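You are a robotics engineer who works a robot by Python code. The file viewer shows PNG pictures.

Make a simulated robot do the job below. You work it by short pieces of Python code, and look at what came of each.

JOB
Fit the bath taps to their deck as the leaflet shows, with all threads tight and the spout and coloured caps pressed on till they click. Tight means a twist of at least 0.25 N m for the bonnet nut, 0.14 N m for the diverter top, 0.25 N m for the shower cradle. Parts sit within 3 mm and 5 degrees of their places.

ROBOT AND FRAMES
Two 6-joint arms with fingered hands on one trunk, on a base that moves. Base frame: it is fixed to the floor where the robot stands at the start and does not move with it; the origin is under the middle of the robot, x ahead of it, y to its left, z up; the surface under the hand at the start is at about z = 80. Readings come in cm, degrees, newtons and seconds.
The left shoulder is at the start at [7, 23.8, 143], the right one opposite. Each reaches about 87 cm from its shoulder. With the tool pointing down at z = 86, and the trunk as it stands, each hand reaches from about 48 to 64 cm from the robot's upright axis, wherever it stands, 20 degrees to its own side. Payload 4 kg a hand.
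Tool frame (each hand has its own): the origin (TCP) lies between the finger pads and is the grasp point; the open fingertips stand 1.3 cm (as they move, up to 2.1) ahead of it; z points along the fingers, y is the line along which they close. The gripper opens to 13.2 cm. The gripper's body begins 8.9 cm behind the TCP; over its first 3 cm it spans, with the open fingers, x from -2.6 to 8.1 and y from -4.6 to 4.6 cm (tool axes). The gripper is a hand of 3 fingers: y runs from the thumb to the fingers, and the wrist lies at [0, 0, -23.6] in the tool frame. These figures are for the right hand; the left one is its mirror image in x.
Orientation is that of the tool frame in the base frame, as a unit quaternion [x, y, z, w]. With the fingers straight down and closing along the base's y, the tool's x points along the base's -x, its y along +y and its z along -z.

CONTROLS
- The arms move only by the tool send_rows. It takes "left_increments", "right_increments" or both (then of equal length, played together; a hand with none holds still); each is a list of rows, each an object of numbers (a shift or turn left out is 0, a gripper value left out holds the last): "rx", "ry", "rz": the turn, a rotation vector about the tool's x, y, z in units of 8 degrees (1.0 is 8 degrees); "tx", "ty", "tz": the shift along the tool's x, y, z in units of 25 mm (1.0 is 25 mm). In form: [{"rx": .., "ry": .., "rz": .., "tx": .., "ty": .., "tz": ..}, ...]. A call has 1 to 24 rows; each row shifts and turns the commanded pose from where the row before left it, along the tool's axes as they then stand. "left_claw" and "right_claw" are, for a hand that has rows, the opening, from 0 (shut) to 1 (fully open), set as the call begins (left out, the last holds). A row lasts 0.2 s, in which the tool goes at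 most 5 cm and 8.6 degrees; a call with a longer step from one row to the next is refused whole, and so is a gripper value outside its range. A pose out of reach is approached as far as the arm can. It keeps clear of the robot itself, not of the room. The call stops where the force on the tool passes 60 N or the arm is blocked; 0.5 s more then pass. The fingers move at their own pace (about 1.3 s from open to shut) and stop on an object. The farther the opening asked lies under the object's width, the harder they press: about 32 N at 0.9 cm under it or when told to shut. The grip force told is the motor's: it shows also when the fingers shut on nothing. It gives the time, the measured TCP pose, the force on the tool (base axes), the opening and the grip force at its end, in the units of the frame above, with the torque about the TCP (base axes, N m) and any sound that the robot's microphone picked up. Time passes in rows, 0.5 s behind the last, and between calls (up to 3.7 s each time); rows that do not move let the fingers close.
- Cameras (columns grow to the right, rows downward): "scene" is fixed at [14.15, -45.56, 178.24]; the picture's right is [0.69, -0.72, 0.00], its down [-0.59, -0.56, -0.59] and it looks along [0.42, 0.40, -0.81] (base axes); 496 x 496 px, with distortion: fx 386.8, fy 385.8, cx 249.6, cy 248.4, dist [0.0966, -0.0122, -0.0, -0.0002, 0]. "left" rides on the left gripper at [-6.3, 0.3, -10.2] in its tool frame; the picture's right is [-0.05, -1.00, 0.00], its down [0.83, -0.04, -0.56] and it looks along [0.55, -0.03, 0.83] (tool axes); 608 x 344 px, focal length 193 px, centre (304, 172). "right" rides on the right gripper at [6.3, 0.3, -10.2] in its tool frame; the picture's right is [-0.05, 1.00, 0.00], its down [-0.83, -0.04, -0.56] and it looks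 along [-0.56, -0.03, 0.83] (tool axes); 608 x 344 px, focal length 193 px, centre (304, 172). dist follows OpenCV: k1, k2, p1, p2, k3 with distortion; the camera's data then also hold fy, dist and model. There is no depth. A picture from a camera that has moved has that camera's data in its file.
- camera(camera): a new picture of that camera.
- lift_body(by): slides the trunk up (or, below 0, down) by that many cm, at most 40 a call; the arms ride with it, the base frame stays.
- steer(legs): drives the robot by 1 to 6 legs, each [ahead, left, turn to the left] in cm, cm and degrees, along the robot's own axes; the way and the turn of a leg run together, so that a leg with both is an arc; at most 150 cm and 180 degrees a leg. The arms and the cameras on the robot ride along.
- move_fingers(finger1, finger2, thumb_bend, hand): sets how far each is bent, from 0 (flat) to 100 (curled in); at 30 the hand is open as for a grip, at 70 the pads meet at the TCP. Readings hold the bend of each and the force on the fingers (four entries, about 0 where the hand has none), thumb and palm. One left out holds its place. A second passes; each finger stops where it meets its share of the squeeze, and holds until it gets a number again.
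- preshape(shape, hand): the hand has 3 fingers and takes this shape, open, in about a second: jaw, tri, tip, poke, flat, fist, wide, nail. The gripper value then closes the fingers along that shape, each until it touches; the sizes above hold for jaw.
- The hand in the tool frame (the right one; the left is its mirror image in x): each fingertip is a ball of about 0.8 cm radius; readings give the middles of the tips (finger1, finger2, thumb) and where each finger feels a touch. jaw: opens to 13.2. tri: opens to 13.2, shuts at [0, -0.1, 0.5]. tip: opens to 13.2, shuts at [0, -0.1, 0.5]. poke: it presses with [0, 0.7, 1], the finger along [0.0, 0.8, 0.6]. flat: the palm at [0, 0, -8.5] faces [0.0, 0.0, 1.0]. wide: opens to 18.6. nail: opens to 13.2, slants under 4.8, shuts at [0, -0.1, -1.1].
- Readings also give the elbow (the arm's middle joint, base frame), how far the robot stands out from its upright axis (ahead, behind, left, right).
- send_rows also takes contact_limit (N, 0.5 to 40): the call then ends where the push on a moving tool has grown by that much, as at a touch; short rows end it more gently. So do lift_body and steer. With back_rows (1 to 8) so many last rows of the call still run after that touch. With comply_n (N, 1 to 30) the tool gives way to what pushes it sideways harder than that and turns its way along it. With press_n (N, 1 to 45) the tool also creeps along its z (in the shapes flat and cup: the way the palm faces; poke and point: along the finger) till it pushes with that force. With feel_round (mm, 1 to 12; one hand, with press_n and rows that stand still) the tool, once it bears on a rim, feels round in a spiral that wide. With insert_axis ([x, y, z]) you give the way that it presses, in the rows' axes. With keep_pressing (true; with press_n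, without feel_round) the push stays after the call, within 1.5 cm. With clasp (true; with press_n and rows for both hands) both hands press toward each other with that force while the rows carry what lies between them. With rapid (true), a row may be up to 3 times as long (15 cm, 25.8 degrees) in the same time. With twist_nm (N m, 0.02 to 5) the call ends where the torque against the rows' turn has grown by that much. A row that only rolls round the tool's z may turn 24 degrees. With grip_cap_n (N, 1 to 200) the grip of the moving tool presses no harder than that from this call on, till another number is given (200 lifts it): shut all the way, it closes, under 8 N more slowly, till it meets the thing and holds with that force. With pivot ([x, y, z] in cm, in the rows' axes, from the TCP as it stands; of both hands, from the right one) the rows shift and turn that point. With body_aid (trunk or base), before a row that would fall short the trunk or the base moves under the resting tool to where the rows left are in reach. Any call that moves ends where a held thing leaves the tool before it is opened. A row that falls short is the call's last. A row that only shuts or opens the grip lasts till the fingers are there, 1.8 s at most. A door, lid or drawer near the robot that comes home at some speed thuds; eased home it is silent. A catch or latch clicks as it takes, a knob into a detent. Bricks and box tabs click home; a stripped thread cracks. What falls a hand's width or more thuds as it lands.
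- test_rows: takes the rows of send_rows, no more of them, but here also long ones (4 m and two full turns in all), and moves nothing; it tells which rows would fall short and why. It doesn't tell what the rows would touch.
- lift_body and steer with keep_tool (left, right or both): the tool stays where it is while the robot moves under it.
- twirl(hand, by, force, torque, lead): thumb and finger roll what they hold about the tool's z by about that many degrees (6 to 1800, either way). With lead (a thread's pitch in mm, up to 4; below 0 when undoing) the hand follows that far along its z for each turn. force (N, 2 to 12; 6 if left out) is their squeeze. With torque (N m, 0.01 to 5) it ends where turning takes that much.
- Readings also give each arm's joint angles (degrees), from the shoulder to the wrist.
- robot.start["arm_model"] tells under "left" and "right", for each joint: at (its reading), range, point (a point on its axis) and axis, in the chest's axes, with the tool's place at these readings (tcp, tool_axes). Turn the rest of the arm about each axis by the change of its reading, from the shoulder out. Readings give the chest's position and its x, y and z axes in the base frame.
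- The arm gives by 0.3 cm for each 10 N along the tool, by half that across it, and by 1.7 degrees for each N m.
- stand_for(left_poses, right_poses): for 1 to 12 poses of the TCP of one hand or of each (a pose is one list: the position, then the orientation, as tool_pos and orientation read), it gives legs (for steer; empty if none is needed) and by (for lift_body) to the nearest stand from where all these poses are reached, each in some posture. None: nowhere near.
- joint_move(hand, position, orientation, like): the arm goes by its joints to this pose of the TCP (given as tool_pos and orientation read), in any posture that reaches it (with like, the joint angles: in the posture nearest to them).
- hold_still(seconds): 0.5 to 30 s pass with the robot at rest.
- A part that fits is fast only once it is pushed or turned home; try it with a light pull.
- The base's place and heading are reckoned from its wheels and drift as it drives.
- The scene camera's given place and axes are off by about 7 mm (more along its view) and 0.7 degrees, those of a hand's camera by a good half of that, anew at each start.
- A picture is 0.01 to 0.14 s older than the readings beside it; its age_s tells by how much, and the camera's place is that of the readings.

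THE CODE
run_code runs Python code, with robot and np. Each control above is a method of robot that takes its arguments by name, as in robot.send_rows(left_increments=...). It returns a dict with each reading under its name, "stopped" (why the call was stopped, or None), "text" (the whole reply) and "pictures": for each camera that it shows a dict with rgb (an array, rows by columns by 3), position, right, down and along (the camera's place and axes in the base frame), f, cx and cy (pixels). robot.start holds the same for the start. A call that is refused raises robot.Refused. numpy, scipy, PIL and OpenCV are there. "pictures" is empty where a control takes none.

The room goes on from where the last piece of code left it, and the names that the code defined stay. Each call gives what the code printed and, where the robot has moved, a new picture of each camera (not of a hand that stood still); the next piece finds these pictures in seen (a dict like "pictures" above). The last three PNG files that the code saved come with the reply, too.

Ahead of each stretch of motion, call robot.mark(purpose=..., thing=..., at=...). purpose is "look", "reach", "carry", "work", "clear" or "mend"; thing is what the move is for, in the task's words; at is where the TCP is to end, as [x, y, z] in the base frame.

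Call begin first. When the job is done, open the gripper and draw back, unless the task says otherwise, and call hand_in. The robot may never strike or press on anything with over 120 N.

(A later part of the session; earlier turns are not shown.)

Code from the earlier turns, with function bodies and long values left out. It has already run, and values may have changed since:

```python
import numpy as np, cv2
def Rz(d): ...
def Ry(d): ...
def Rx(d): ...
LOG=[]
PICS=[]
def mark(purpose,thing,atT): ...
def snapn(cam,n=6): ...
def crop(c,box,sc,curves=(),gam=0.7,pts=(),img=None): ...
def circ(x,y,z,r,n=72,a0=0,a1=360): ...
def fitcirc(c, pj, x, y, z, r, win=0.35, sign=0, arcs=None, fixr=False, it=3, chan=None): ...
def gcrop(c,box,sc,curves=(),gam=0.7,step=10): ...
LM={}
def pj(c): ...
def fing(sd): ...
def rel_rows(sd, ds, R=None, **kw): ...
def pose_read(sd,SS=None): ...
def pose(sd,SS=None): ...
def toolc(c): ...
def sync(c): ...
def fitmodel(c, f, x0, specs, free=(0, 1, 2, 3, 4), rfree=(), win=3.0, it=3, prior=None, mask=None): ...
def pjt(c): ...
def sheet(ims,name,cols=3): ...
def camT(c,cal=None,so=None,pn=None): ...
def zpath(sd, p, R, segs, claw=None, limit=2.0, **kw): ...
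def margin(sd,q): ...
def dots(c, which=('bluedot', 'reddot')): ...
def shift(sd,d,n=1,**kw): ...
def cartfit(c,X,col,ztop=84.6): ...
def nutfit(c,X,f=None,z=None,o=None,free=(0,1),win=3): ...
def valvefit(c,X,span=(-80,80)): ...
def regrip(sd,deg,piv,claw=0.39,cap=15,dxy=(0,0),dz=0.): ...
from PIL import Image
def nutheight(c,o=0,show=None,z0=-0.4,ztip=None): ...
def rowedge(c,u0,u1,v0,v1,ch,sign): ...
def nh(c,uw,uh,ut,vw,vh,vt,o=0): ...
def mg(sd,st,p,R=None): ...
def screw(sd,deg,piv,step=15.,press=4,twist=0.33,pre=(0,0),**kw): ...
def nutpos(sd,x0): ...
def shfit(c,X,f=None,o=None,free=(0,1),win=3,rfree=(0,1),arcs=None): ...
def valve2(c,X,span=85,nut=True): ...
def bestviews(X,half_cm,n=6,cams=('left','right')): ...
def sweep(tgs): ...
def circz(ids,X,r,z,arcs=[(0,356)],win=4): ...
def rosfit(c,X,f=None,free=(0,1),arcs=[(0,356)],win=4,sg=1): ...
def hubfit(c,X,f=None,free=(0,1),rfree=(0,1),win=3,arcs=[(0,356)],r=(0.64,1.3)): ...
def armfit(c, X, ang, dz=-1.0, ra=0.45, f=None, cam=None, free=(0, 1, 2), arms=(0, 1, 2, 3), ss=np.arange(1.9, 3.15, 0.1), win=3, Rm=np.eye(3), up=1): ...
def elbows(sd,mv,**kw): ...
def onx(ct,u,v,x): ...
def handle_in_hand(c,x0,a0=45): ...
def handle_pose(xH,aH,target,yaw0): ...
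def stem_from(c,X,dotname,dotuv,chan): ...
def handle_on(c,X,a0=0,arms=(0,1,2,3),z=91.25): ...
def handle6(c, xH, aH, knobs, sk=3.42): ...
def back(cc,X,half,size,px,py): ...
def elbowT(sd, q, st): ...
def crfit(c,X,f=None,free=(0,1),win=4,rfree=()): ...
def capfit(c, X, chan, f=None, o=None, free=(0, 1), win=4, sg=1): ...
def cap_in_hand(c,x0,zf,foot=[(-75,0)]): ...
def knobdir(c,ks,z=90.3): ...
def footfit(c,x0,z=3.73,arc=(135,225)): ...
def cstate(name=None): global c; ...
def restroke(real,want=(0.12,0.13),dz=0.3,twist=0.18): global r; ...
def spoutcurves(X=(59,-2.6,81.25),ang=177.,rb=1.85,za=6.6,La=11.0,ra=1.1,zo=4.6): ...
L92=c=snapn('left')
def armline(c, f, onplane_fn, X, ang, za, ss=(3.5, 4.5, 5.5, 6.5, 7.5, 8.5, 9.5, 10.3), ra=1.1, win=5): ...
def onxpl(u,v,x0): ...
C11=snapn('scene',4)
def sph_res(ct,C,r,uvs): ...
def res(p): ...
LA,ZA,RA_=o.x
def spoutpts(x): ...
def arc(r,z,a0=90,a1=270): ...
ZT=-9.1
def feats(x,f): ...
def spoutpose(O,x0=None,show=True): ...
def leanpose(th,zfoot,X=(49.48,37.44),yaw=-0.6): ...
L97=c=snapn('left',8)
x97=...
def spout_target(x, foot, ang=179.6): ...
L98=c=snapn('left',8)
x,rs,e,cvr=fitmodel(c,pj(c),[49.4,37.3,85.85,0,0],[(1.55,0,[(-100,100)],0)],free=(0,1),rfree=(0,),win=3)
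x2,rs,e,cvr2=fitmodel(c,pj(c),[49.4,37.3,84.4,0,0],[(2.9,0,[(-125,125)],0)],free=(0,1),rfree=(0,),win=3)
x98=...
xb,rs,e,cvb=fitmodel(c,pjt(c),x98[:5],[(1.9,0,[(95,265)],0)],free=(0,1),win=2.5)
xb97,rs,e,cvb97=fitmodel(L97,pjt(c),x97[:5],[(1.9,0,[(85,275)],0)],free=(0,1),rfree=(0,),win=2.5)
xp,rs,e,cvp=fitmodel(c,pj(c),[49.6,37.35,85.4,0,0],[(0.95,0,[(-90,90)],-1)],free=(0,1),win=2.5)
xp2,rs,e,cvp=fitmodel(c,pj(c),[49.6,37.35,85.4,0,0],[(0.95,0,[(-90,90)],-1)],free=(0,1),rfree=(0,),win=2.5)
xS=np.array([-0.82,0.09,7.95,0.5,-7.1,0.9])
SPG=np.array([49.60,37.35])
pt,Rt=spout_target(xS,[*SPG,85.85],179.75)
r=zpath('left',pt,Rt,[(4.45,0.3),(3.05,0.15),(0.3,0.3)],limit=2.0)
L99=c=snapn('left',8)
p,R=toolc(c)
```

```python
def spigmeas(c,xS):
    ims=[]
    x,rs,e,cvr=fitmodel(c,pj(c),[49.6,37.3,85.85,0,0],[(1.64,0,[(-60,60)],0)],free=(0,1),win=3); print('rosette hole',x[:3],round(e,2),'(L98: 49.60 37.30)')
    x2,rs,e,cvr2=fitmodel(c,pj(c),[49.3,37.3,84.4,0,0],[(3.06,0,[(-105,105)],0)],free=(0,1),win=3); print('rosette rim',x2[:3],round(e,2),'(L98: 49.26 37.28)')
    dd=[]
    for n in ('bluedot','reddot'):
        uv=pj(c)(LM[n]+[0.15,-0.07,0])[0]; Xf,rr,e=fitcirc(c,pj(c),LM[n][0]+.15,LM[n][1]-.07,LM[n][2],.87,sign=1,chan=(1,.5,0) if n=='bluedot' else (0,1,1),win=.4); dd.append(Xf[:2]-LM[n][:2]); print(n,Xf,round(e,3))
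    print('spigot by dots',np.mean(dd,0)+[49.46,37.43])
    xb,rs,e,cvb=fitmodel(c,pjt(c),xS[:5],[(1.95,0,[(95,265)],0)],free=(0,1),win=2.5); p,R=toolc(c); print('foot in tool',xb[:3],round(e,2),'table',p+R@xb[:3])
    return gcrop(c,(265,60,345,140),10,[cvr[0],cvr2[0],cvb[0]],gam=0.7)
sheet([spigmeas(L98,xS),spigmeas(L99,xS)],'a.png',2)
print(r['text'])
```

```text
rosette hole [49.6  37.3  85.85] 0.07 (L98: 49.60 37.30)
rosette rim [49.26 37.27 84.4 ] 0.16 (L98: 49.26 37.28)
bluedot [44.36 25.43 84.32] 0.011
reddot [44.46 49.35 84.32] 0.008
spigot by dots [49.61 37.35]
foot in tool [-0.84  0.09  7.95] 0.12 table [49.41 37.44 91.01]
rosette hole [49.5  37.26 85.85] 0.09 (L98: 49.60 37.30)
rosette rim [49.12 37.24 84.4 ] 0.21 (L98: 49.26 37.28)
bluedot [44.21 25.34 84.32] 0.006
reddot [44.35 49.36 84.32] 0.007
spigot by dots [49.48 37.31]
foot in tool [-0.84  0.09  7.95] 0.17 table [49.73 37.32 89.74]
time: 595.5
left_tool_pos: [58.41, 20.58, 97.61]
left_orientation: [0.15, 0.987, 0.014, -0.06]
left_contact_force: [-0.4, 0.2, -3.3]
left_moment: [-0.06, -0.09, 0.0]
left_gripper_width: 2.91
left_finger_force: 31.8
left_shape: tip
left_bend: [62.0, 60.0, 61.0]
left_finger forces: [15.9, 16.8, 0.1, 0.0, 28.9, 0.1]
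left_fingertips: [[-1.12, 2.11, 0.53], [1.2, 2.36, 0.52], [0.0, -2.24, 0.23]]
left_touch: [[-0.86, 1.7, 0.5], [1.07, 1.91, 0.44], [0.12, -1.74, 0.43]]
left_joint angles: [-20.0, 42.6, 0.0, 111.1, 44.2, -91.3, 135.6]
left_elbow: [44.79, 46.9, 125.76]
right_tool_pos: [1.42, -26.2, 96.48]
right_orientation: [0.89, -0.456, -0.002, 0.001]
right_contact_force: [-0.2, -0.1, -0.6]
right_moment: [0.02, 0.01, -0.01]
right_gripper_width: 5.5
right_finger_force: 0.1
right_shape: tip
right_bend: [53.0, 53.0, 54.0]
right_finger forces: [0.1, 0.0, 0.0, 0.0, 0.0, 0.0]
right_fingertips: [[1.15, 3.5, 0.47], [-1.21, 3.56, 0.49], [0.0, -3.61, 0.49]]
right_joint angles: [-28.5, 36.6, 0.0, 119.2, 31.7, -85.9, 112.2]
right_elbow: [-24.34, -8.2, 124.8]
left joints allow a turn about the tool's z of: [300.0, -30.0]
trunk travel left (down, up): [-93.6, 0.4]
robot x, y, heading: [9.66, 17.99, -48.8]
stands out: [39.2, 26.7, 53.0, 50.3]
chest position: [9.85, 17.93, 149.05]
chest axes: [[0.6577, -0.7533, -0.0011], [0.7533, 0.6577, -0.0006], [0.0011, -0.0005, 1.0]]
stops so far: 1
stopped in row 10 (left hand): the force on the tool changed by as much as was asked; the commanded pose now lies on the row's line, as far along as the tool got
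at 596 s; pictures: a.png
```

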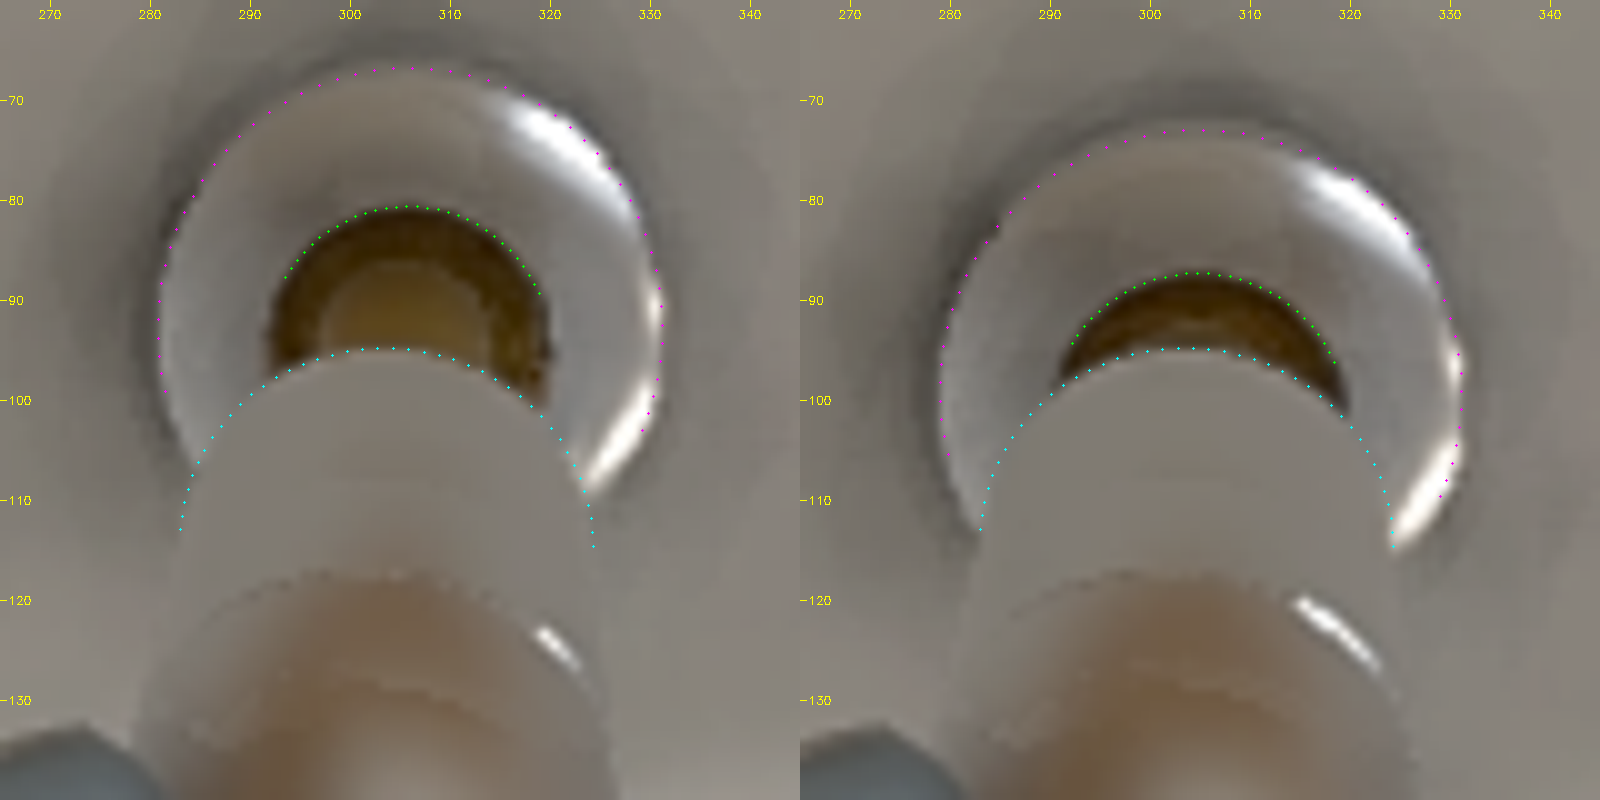

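```python
r=rel_rows('left',[[-0.12,0,0.08],[-0.12,0,0.0],[0,0,0]]+[[0,0,-0.12]]*6+[[0,0,-0.25]]*13,contact_limit=2.5)
L100=c=snapn('left',8)
sheet([spigmeas(c,xS),gcrop(c,(255,145,355,295),5,[],gam=0.6)],'a.png',2)
```

```text
t=600.6 left T [49.63 37.23 94.12] yaw 0.7 tilt 7.1 F [ 0.19 -0.25 -2.2 ] M [-0.04 -0.1  -0.01] w 2.91 g 31.5 q [-19.0, 36.5, 0.0, 105.2, 38.7, -89.3, 130.3] stop: stopped in row 22 (left hand): the force on the tool changed by as much as was asked; the commanded pose now lies on the row's line, as far along as the tool got
  > left_touch: [[-0.82, 1.73, 0.51], [0.97, 1.98, 0.54], [0.14, -1.7, 0.4]]
rosette hole [49.54 37.43 85.85] 0.29 (L98: 49.60 37.30)
rosette rim [48.95 37.35 84.4 ] 0.35 (L98: 49.26 37.28)
bluedot [44.12 25.48 84.32] 0.01
reddot [44.23 49.39 84.32] 0.008
spigot by dots [49.37 37.4 ]
foot in tool [-0.75  0.08  7.95] 0.12 table [49.25 37.43 86.01]
at 601 s; pictures: scene, left, a.png
```

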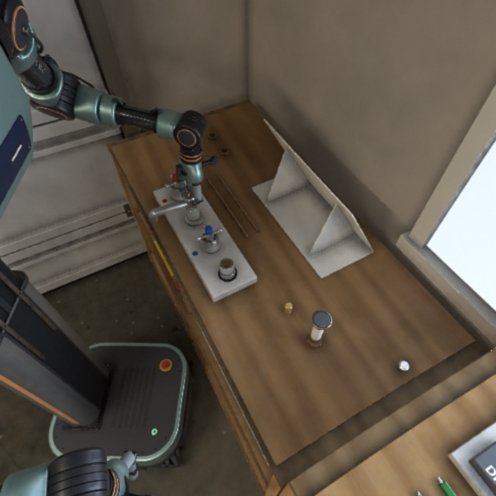

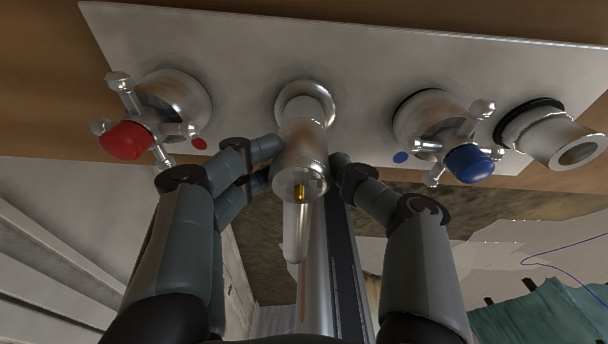

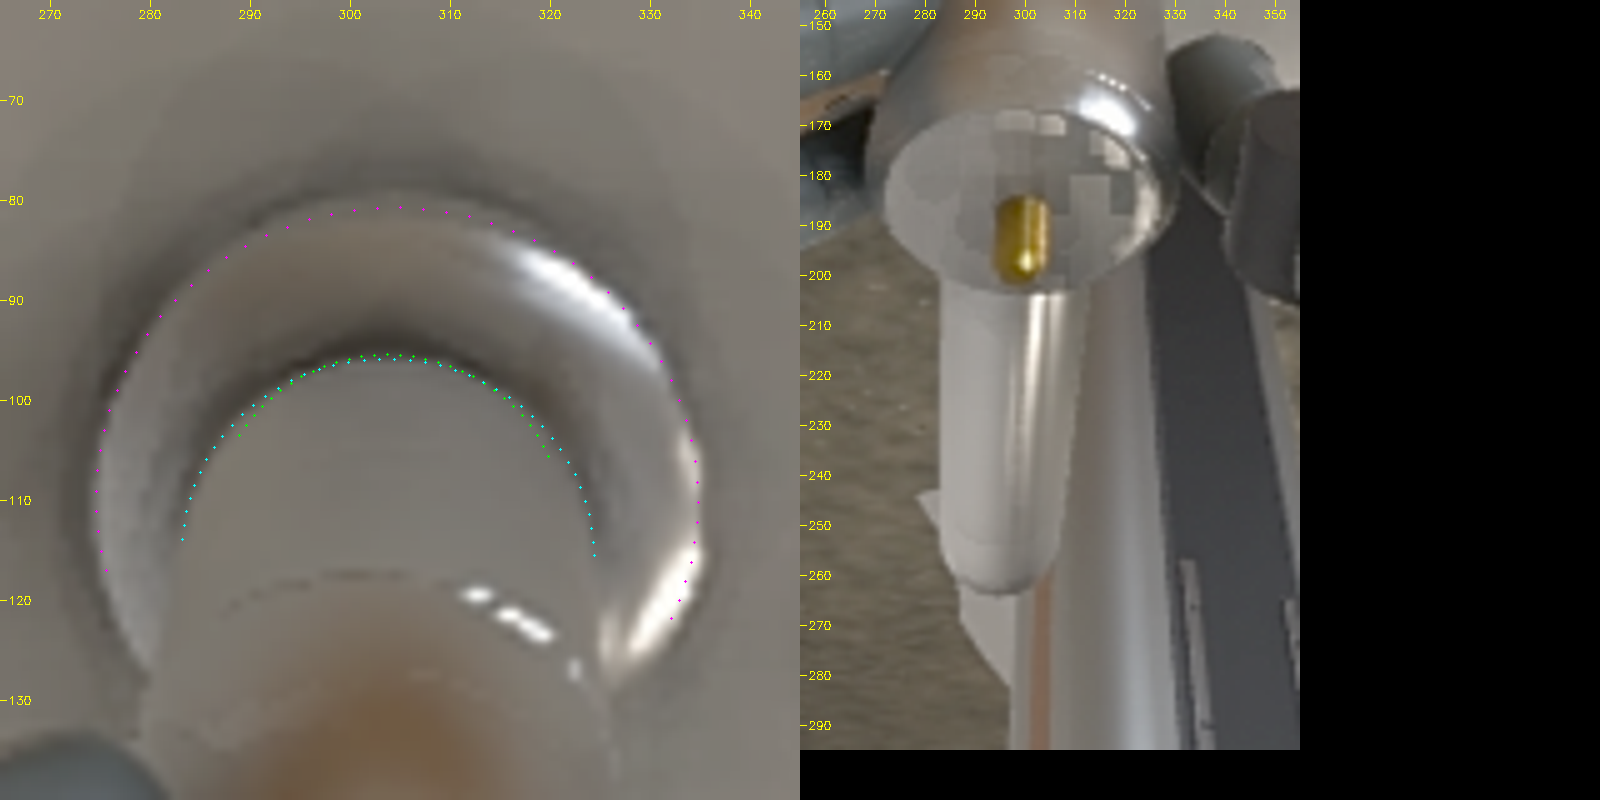

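```python
x100=spoutpose(dict(foot_v=95.8,foot_u=303.7,seam_v=117.2,top_v0=166.7,top_v1=204.0,top_u=299.8,pin_u=298.8,pin_v=198.3,end_v=264.0,end_u=295.3))
p,R=toolc(c); Rm=R@Rx(x100[3])@Ry(x100[4])@Rz(x100[5]); print('arm dir',np.degrees(np.arctan2(Rm[1,0],Rm[0,0])),'axis',Rm[:,2])
W=spoutpts(x100); print('end',p+R@W([LA,0,-ZA])[0],'top',p+R@W([0,0,ZT])[0])
# how the caps were pressed
for d in LOG:
    if 'time' in d and 'snap' in d.get('text',''): print(d['time'],[l for l in d['text'].split('\n') if 'heard' in l or 'stopped' in l or 'right_contact' in l])
```

```text
foot [-0.64  0.08  7.92] rx 0.6 ry -6.8 rz 0.9 grip point [0.22 0.15 0.67] res [ 0.9 -0.1 -0.3 -0.  -2.1  0.5 -0.5  1.6  0.4 -0.   0.2]
arm dir 179.80344264397226 axis [-0.01 -0.   -1.  ]
end [38.48 37.47 93.69] top [49.21 37.44 95.16]
483.0 ['right_contact_force: [-3.0, 1.7, 17.8]', 'heard: snap']
512.2 ['right_contact_force: [1.9, -4.0, 24.0]', 'heard: snap']
at 601 s; pictures: none, as the robot has not moved
```

```python
mark('work','spout',pose('left')[0]-[0,0,0.3])
r=rel_rows('left',[[0,0,-0.15]]*7,contact_limit=26); fing('left')
L101=c=snapn('left',6)
sheet([spigmeas(c,xS),gcrop(c,(255,145,355,295),5,[],gam=0.6)],'a.png',2)
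```

```text
t=602.4 left T [49.83 37.24 93.89] yaw 0.4 tilt 7.0 F [ 1.97  1.69 17.4 ] M [ 0.09 -0.    0.05] w 2.95 g 32.4 q [-18.3, 35.7, 0.0, 104.2, 37.8, -89.2, 129.4] stop: None
  > left_touch: [[-0.9, 1.7, 0.51], [0.98, 1.93, 0.48], [0.11, -1.66, 0.24]]
  > heard: snap
  tips [[-1.13, 2.11, 0.38], [1.2, 2.46, 0.5], [-0.06, -2.18, 0.38]] ff [18.8, 20.3, 0.1, 0.0, 33.8, 0.0] bend [63.0, 60.0, 61.0]
rosette hole [49.67 37.31 85.85] 0.24 (L98: 49.60 37.30)
rosette rim [49.09 37.26 84.4 ] 0.48 (L98: 49.26 37.28)
bluedot [44.23 25.33 84.32] 0.01
reddot [44.35 49.31 84.32] 0.011
spigot by dots [49.48 37.28]
foot in tool [-0.49  0.11  7.95] 0.16 table [49.33 37.31 85.87]
at 602 s; pictures: scene, a.png
```

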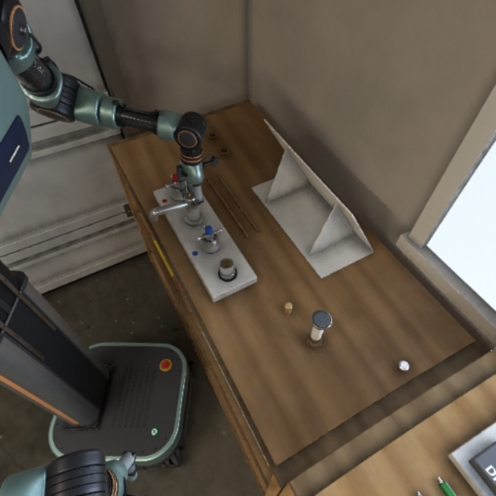

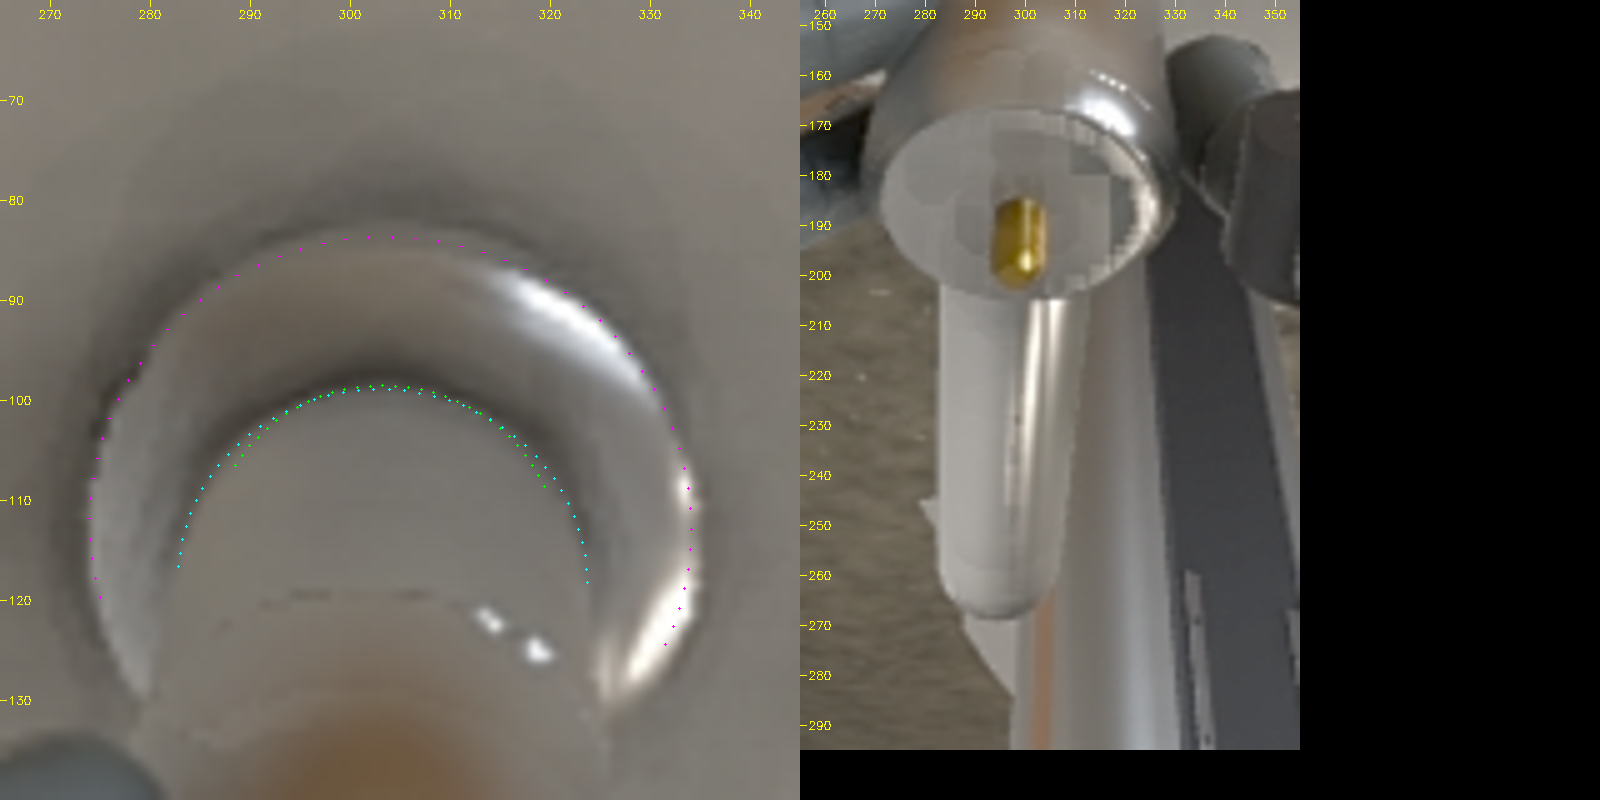

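```python
r=rel_rows('left',[[0,0,0.25]]*3+[[0,0,0.12]]*2+[[0,0,0]]*2); fing('left')
L102=c=snapn('left',6)
sheet([spigmeas(c,xS),gcrop(c,(255,145,355,295),5,[],gam=0.6)],'a.png',2)
```

```text
t=603.9 left T [49.85 37.29 93.92] yaw 0.5 tilt 7.2 F [ 4.87 -3.36 -6.6 ] M [ 0.02 -0.03  0.02] w 3.05 g 32.4 q [-18.9, 36.4, 0.0, 105.0, 38.6, -89.1, 130.2] stop: None
  > left_touch: [[-0.98, 1.72, 0.59], [0.85, 1.94, 0.47], [0.05, -1.71, 0.29]]
  tips [[-1.13, 2.11, 0.38], [1.2, 2.46, 0.5], [-0.06, -2.18, 0.38]] ff [16.7, 16.4, 0.1, 0.0, 32.3, 0.0] bend [62.0, 60.0, 61.0]
rosette hole [49.56 37.36 85.85] 0.19 (L98: 49.60 37.30)
rosette rim [49.01 37.28 84.4 ] 0.44 (L98: 49.26 37.28)
bluedot [44.07 25.27 84.32] 0.009
reddot [44.2  49.43 84.32] 0.01
spigot by dots [49.33 37.31]
foot in tool [-0.55  0.14  7.95] 0.21 table [49.3  37.33 86.09]
at 604 s; pictures: scene, a.png
```

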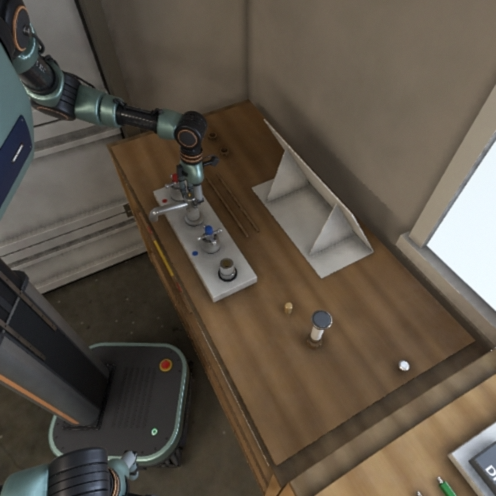

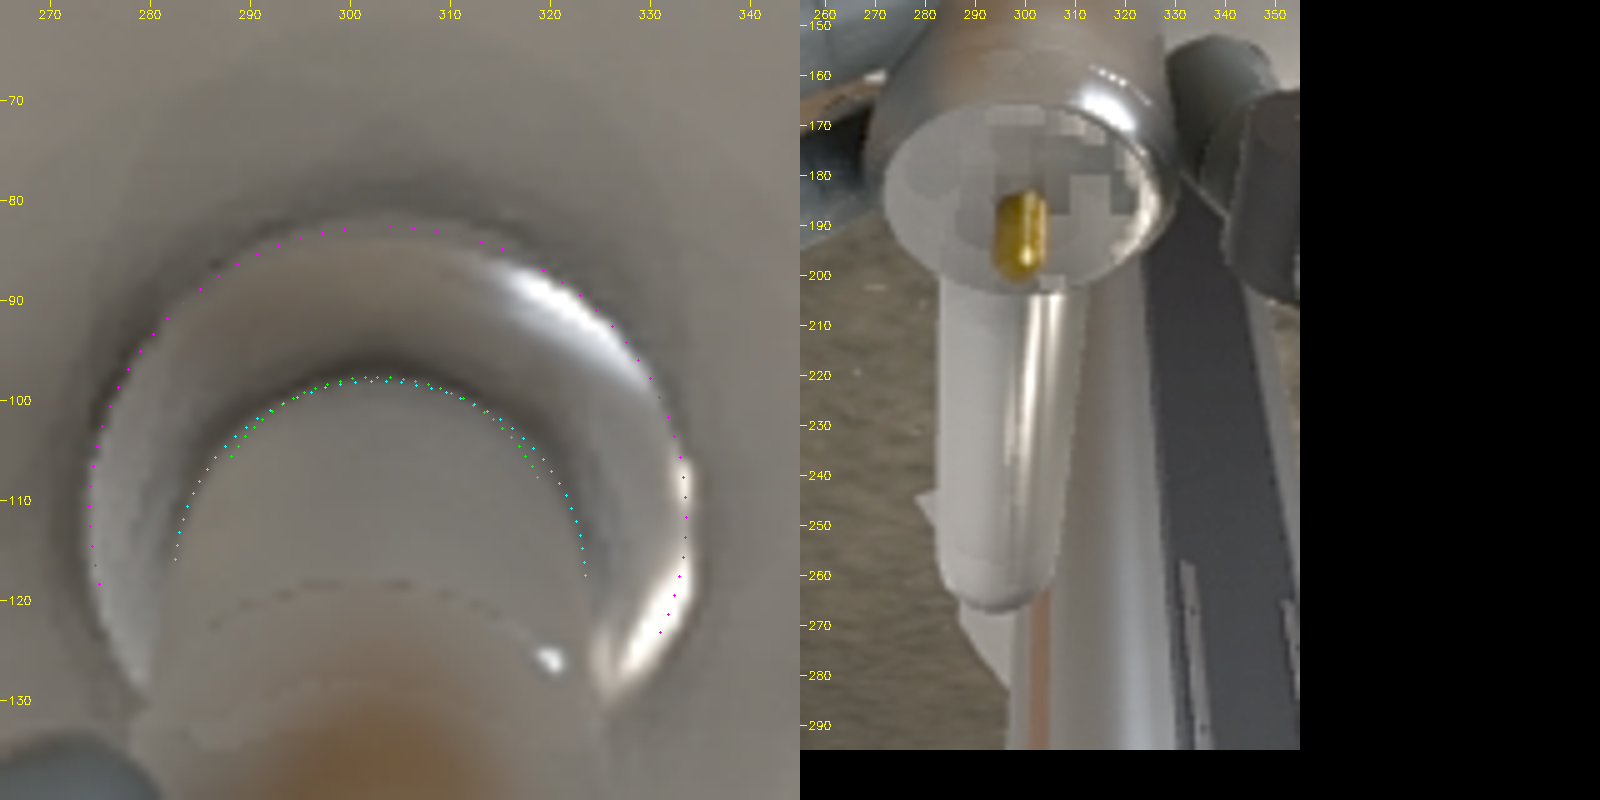

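```python
byid={p['id']:p for p in PICS}
D0=np.array([75.35,-29.6,82.4]); bv=bestviews(D0,3); print([(round(a),round(b),i,byid[i]['cam'],byid[i]['stand']) for a,b,i in bv[:20]])
ims=[]; used=[]; big=[]
for d,z,i in bv:
    cc=byid[i]; pos=camT(cc)['position']
    if any(np.linalg.norm(pos-u)<2.5 for u in used): continue
    used.append(pos); uv=pj(cc)(D0)[0]; h=int(max(14,193*2.8/z))
    b=(int(uv[0]-h),int(uv[1]-h),int(uv[0]+h),int(uv[1]+h)); im=gcrop(cc,b,460/(2*h),[pj(cc)(circ(75.35,-29.6,83.5,1.2,20)),pj(cc)(circ(75.35,-29.6,81.25,1.2,20))],step=10); im=cv2.resize(im,(460,460)); cv2.putText(im,'%d %s'%(i,np.round(pos)),(30,445),0,0.6,(255,255,255),2); ims.append(im)
    if len(big)<4:
        im=crop(cc,(0,0,608,344),1.55,[pj(cc)(np.array([[f_,-35.5,98.5] for f_ in np.arange(40,100,2.)])),pj(cc)(np.array([[f_,-35.5,81.25] for f_ in np.arange(40,100,2.)]))]); cv2.putText(im,str(i),(10,30),0,0.8,(255,255,255),2); big.append(im)
    if len(ims)==12: break
sheet(ims,'a.png',4); sheet(big,'b.png',2)
```

```text
[(22, 15, 107, 'right', 6), (23, 18, 106, 'right', 6), (25, 14, 159, 'right', 9), (34, 27, 149, 'right', 9), (35, 29, 148, 'right', 9), (35, 30, 150, 'right', 9), (37, 28, 42, 'right', 2), (37, 28, 43, 'right', 2), (38, 29, 45, 'right', 2), (38, 29, 40, 'right', 2), (38, 23, 34, 'right', 2), (39, 25, 35, 'right', 2), (39, 26, 33, 'right', 2), (41, 36, 38, 'right', 2), (43, 42, 1, 'right', 0), (55, 32, 31, 'right', 2), (55, 42, 105, 'right', 6), (56, 31, 47, 'right', 2), (57, 32, 46, 'right', 2), (58, 36, 168, 'left', 10)]
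at 604 s; pictures: a.png, b.png
```

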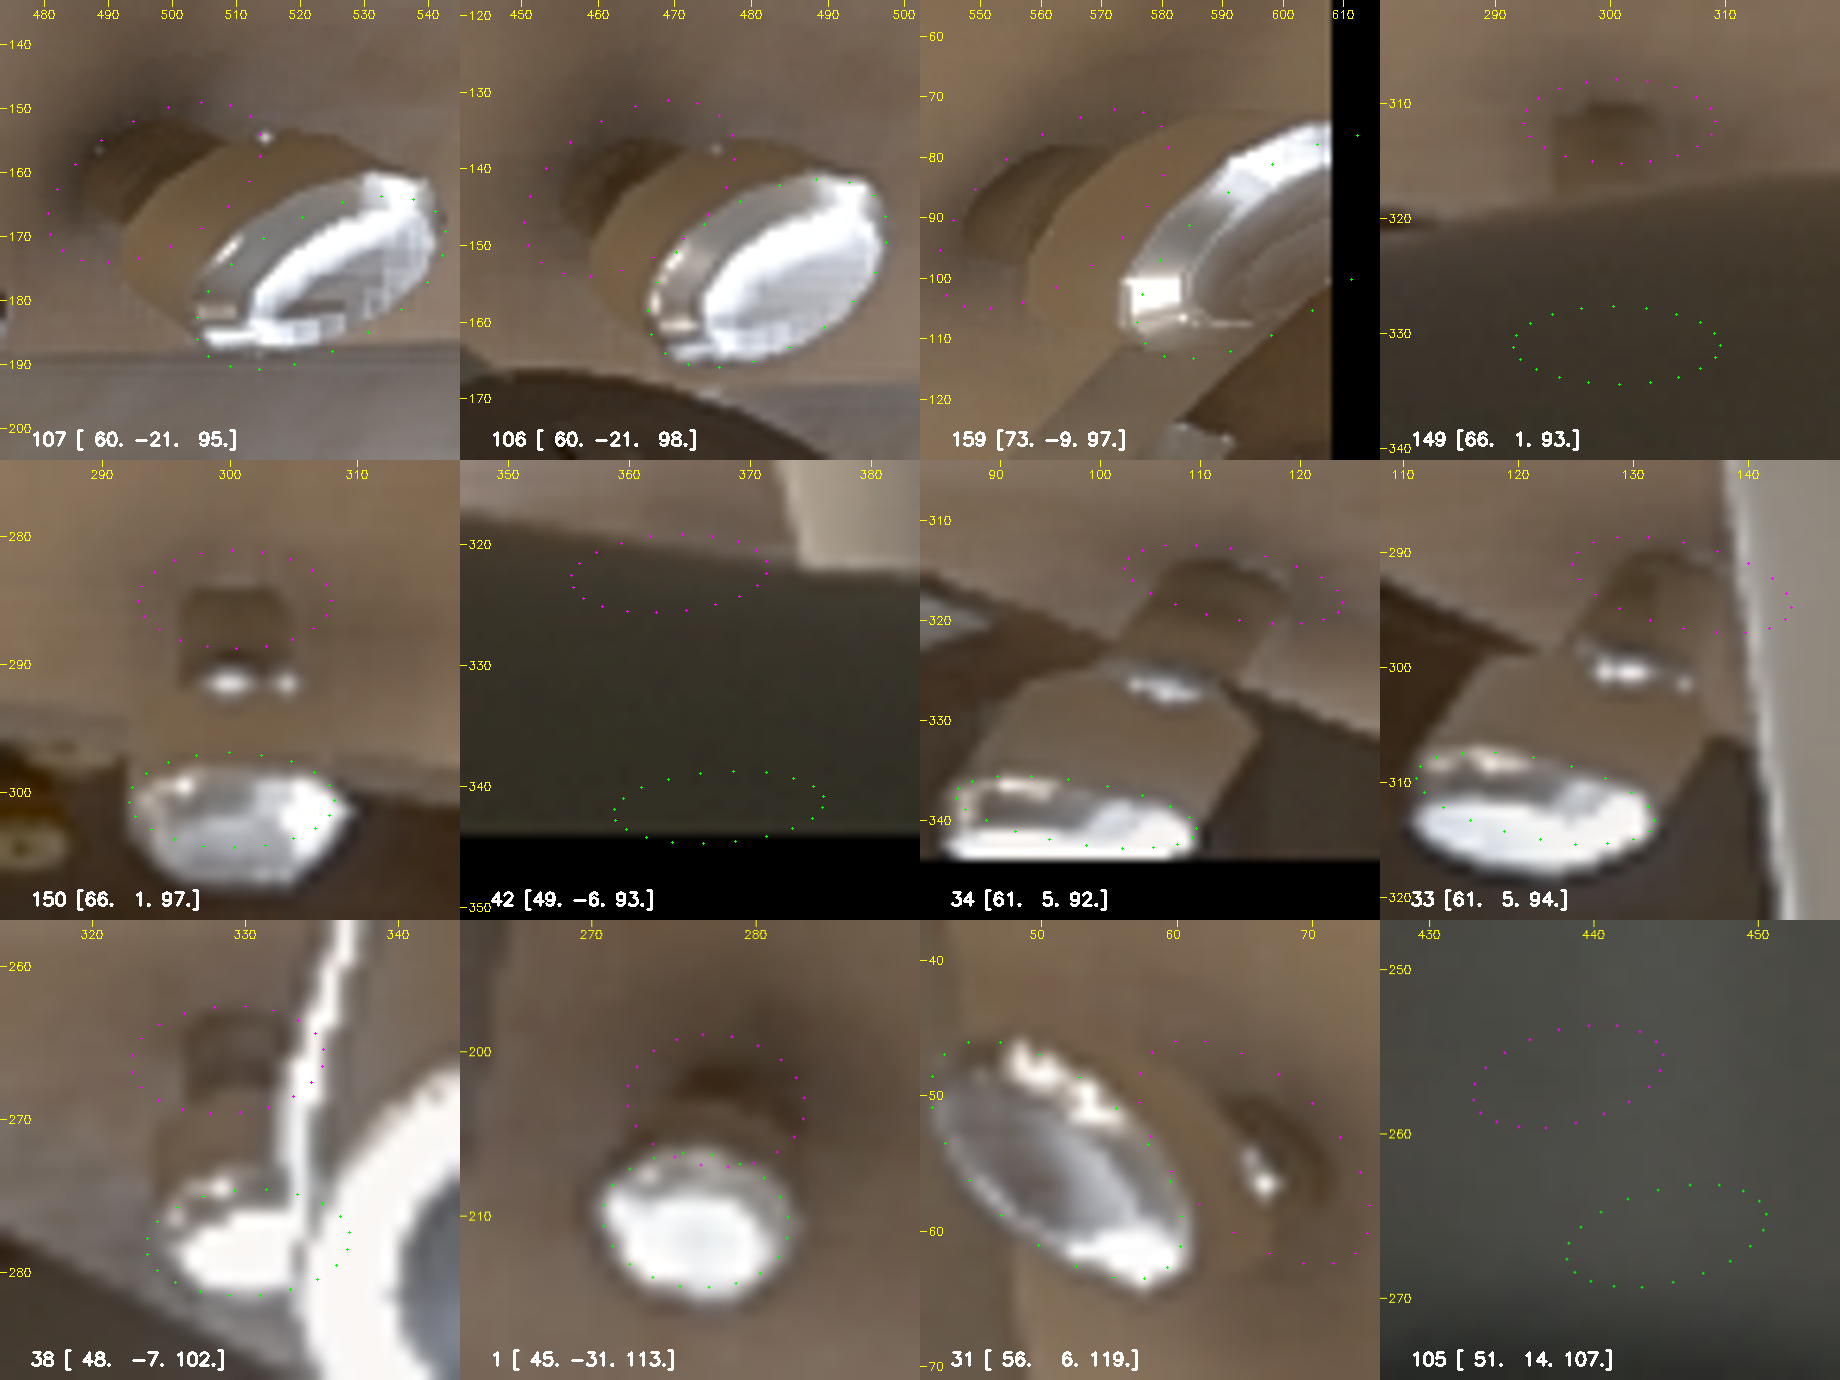

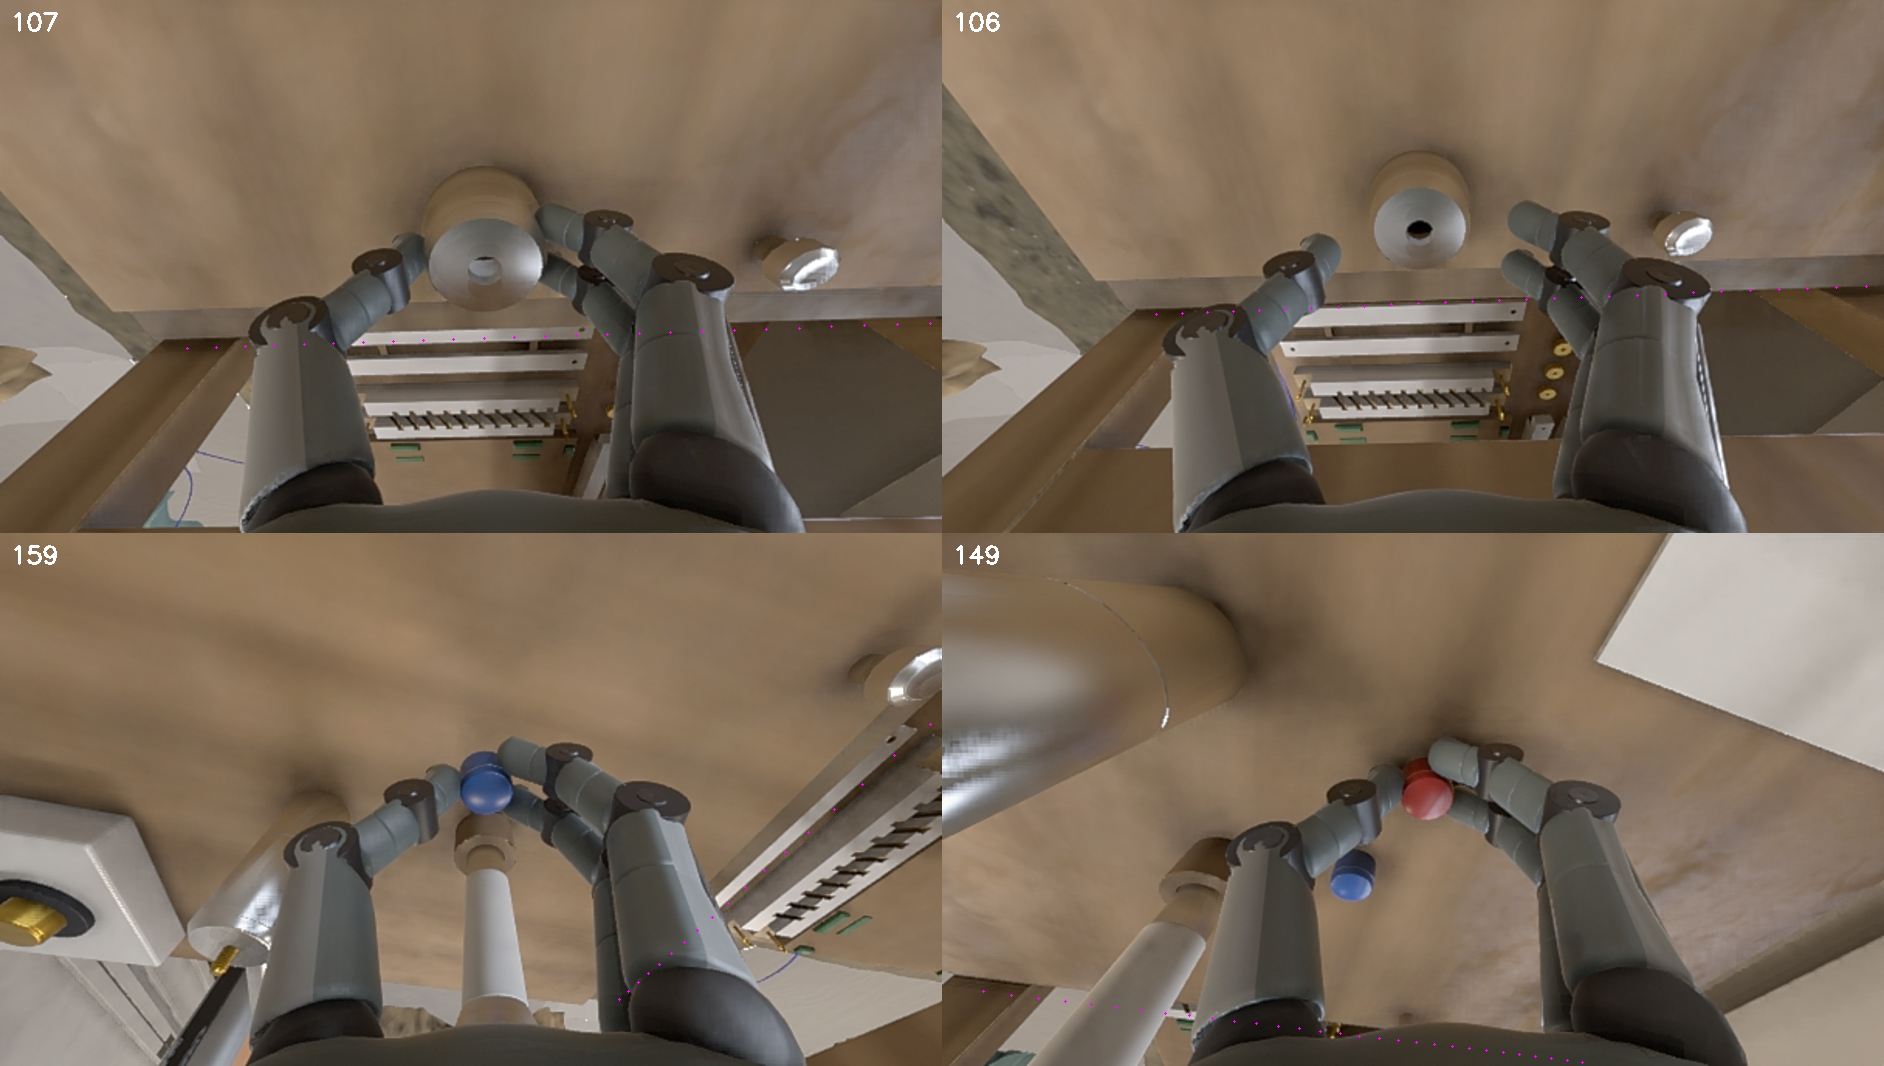

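```python
sc_ids=[(p['id'],p['S']['time'],p['stand']) for p in PICS if p['cam']=='scene']; print(sc_ids)
def line(l,z,f0=30,f1=100): return np.array([[f_,l,z] for f_ in np.arange(f0,f1,1.)])
ims=[]
cc=byid[1]; ims.append(gcrop(cc,(0,0,608,344),1.55,[pj(cc)(line(-35.5,98.5,35)),pj(cc)(line(-32.2,81.25,37))],step=50))
cc=byid[106]; ims.append(gcrop(cc,(0,0,608,344),1.55,[pj(cc)(line(-35.5,90,35)),pj(cc)(line(-32.2,81.25,37)),pj(cc)(line(-35.5,94,35))],step=50))
cc=byid[38]; ims.append(gcrop(cc,(0,0,608,344),1.55,[pj(cc)(line(-35.5,98.5,35)),pj(cc)(line(-32.2,81.25,37)),pj(cc)(line(-35.5,90,35))],step=50))
cc=L92; ims.append(gcrop(cc,(0,0,608,344),1.55,[pj(cc)(line(-35.5,98.5,20,70)),pj(cc)(line(-32.2,81.25,37,70)),pj(cc)(line(-35.5,90,20,70))],step=50))
sheet(ims,'a.png',2)
cc=C11; pL,RL=pose_read('left',cc['S'])
ax=np.array([pL+RL@np.array([x_,0,z_]) for z_ in np.arange(-24,0.1,2) for x_ in (0,)]); bk=np.array([pL+RL@np.array([4.,0,z_]) for z_ in np.arange(-24,0.1,2)])
sheet([gcrop(cc,(200,150,300,290),7,[pj(cc)(ax),pj(cc)(bk)]),gcrop(cc,(256,316,496,496),4,[pj(cc)(line(-35.5,98.5)),pj(cc)(line(-32.2,81.25,37))],step=20)],'b.png',2)
```

```text
[(0, 0.0, 0), (5, 9.6, 1), (8, 18.2, 1), (11, 20.8, 1), (29, 53.8, 1), (32, 57.8, 2), (39, 79.4, 2), (57, 131.7, 3), (81, 202.9, 4), (91, 242.4, 5), (113, 342.0, 8), (147, 462.0, 9), (187, 588.3, 11)]
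at 604 s; pictures: a.png, b.png
```

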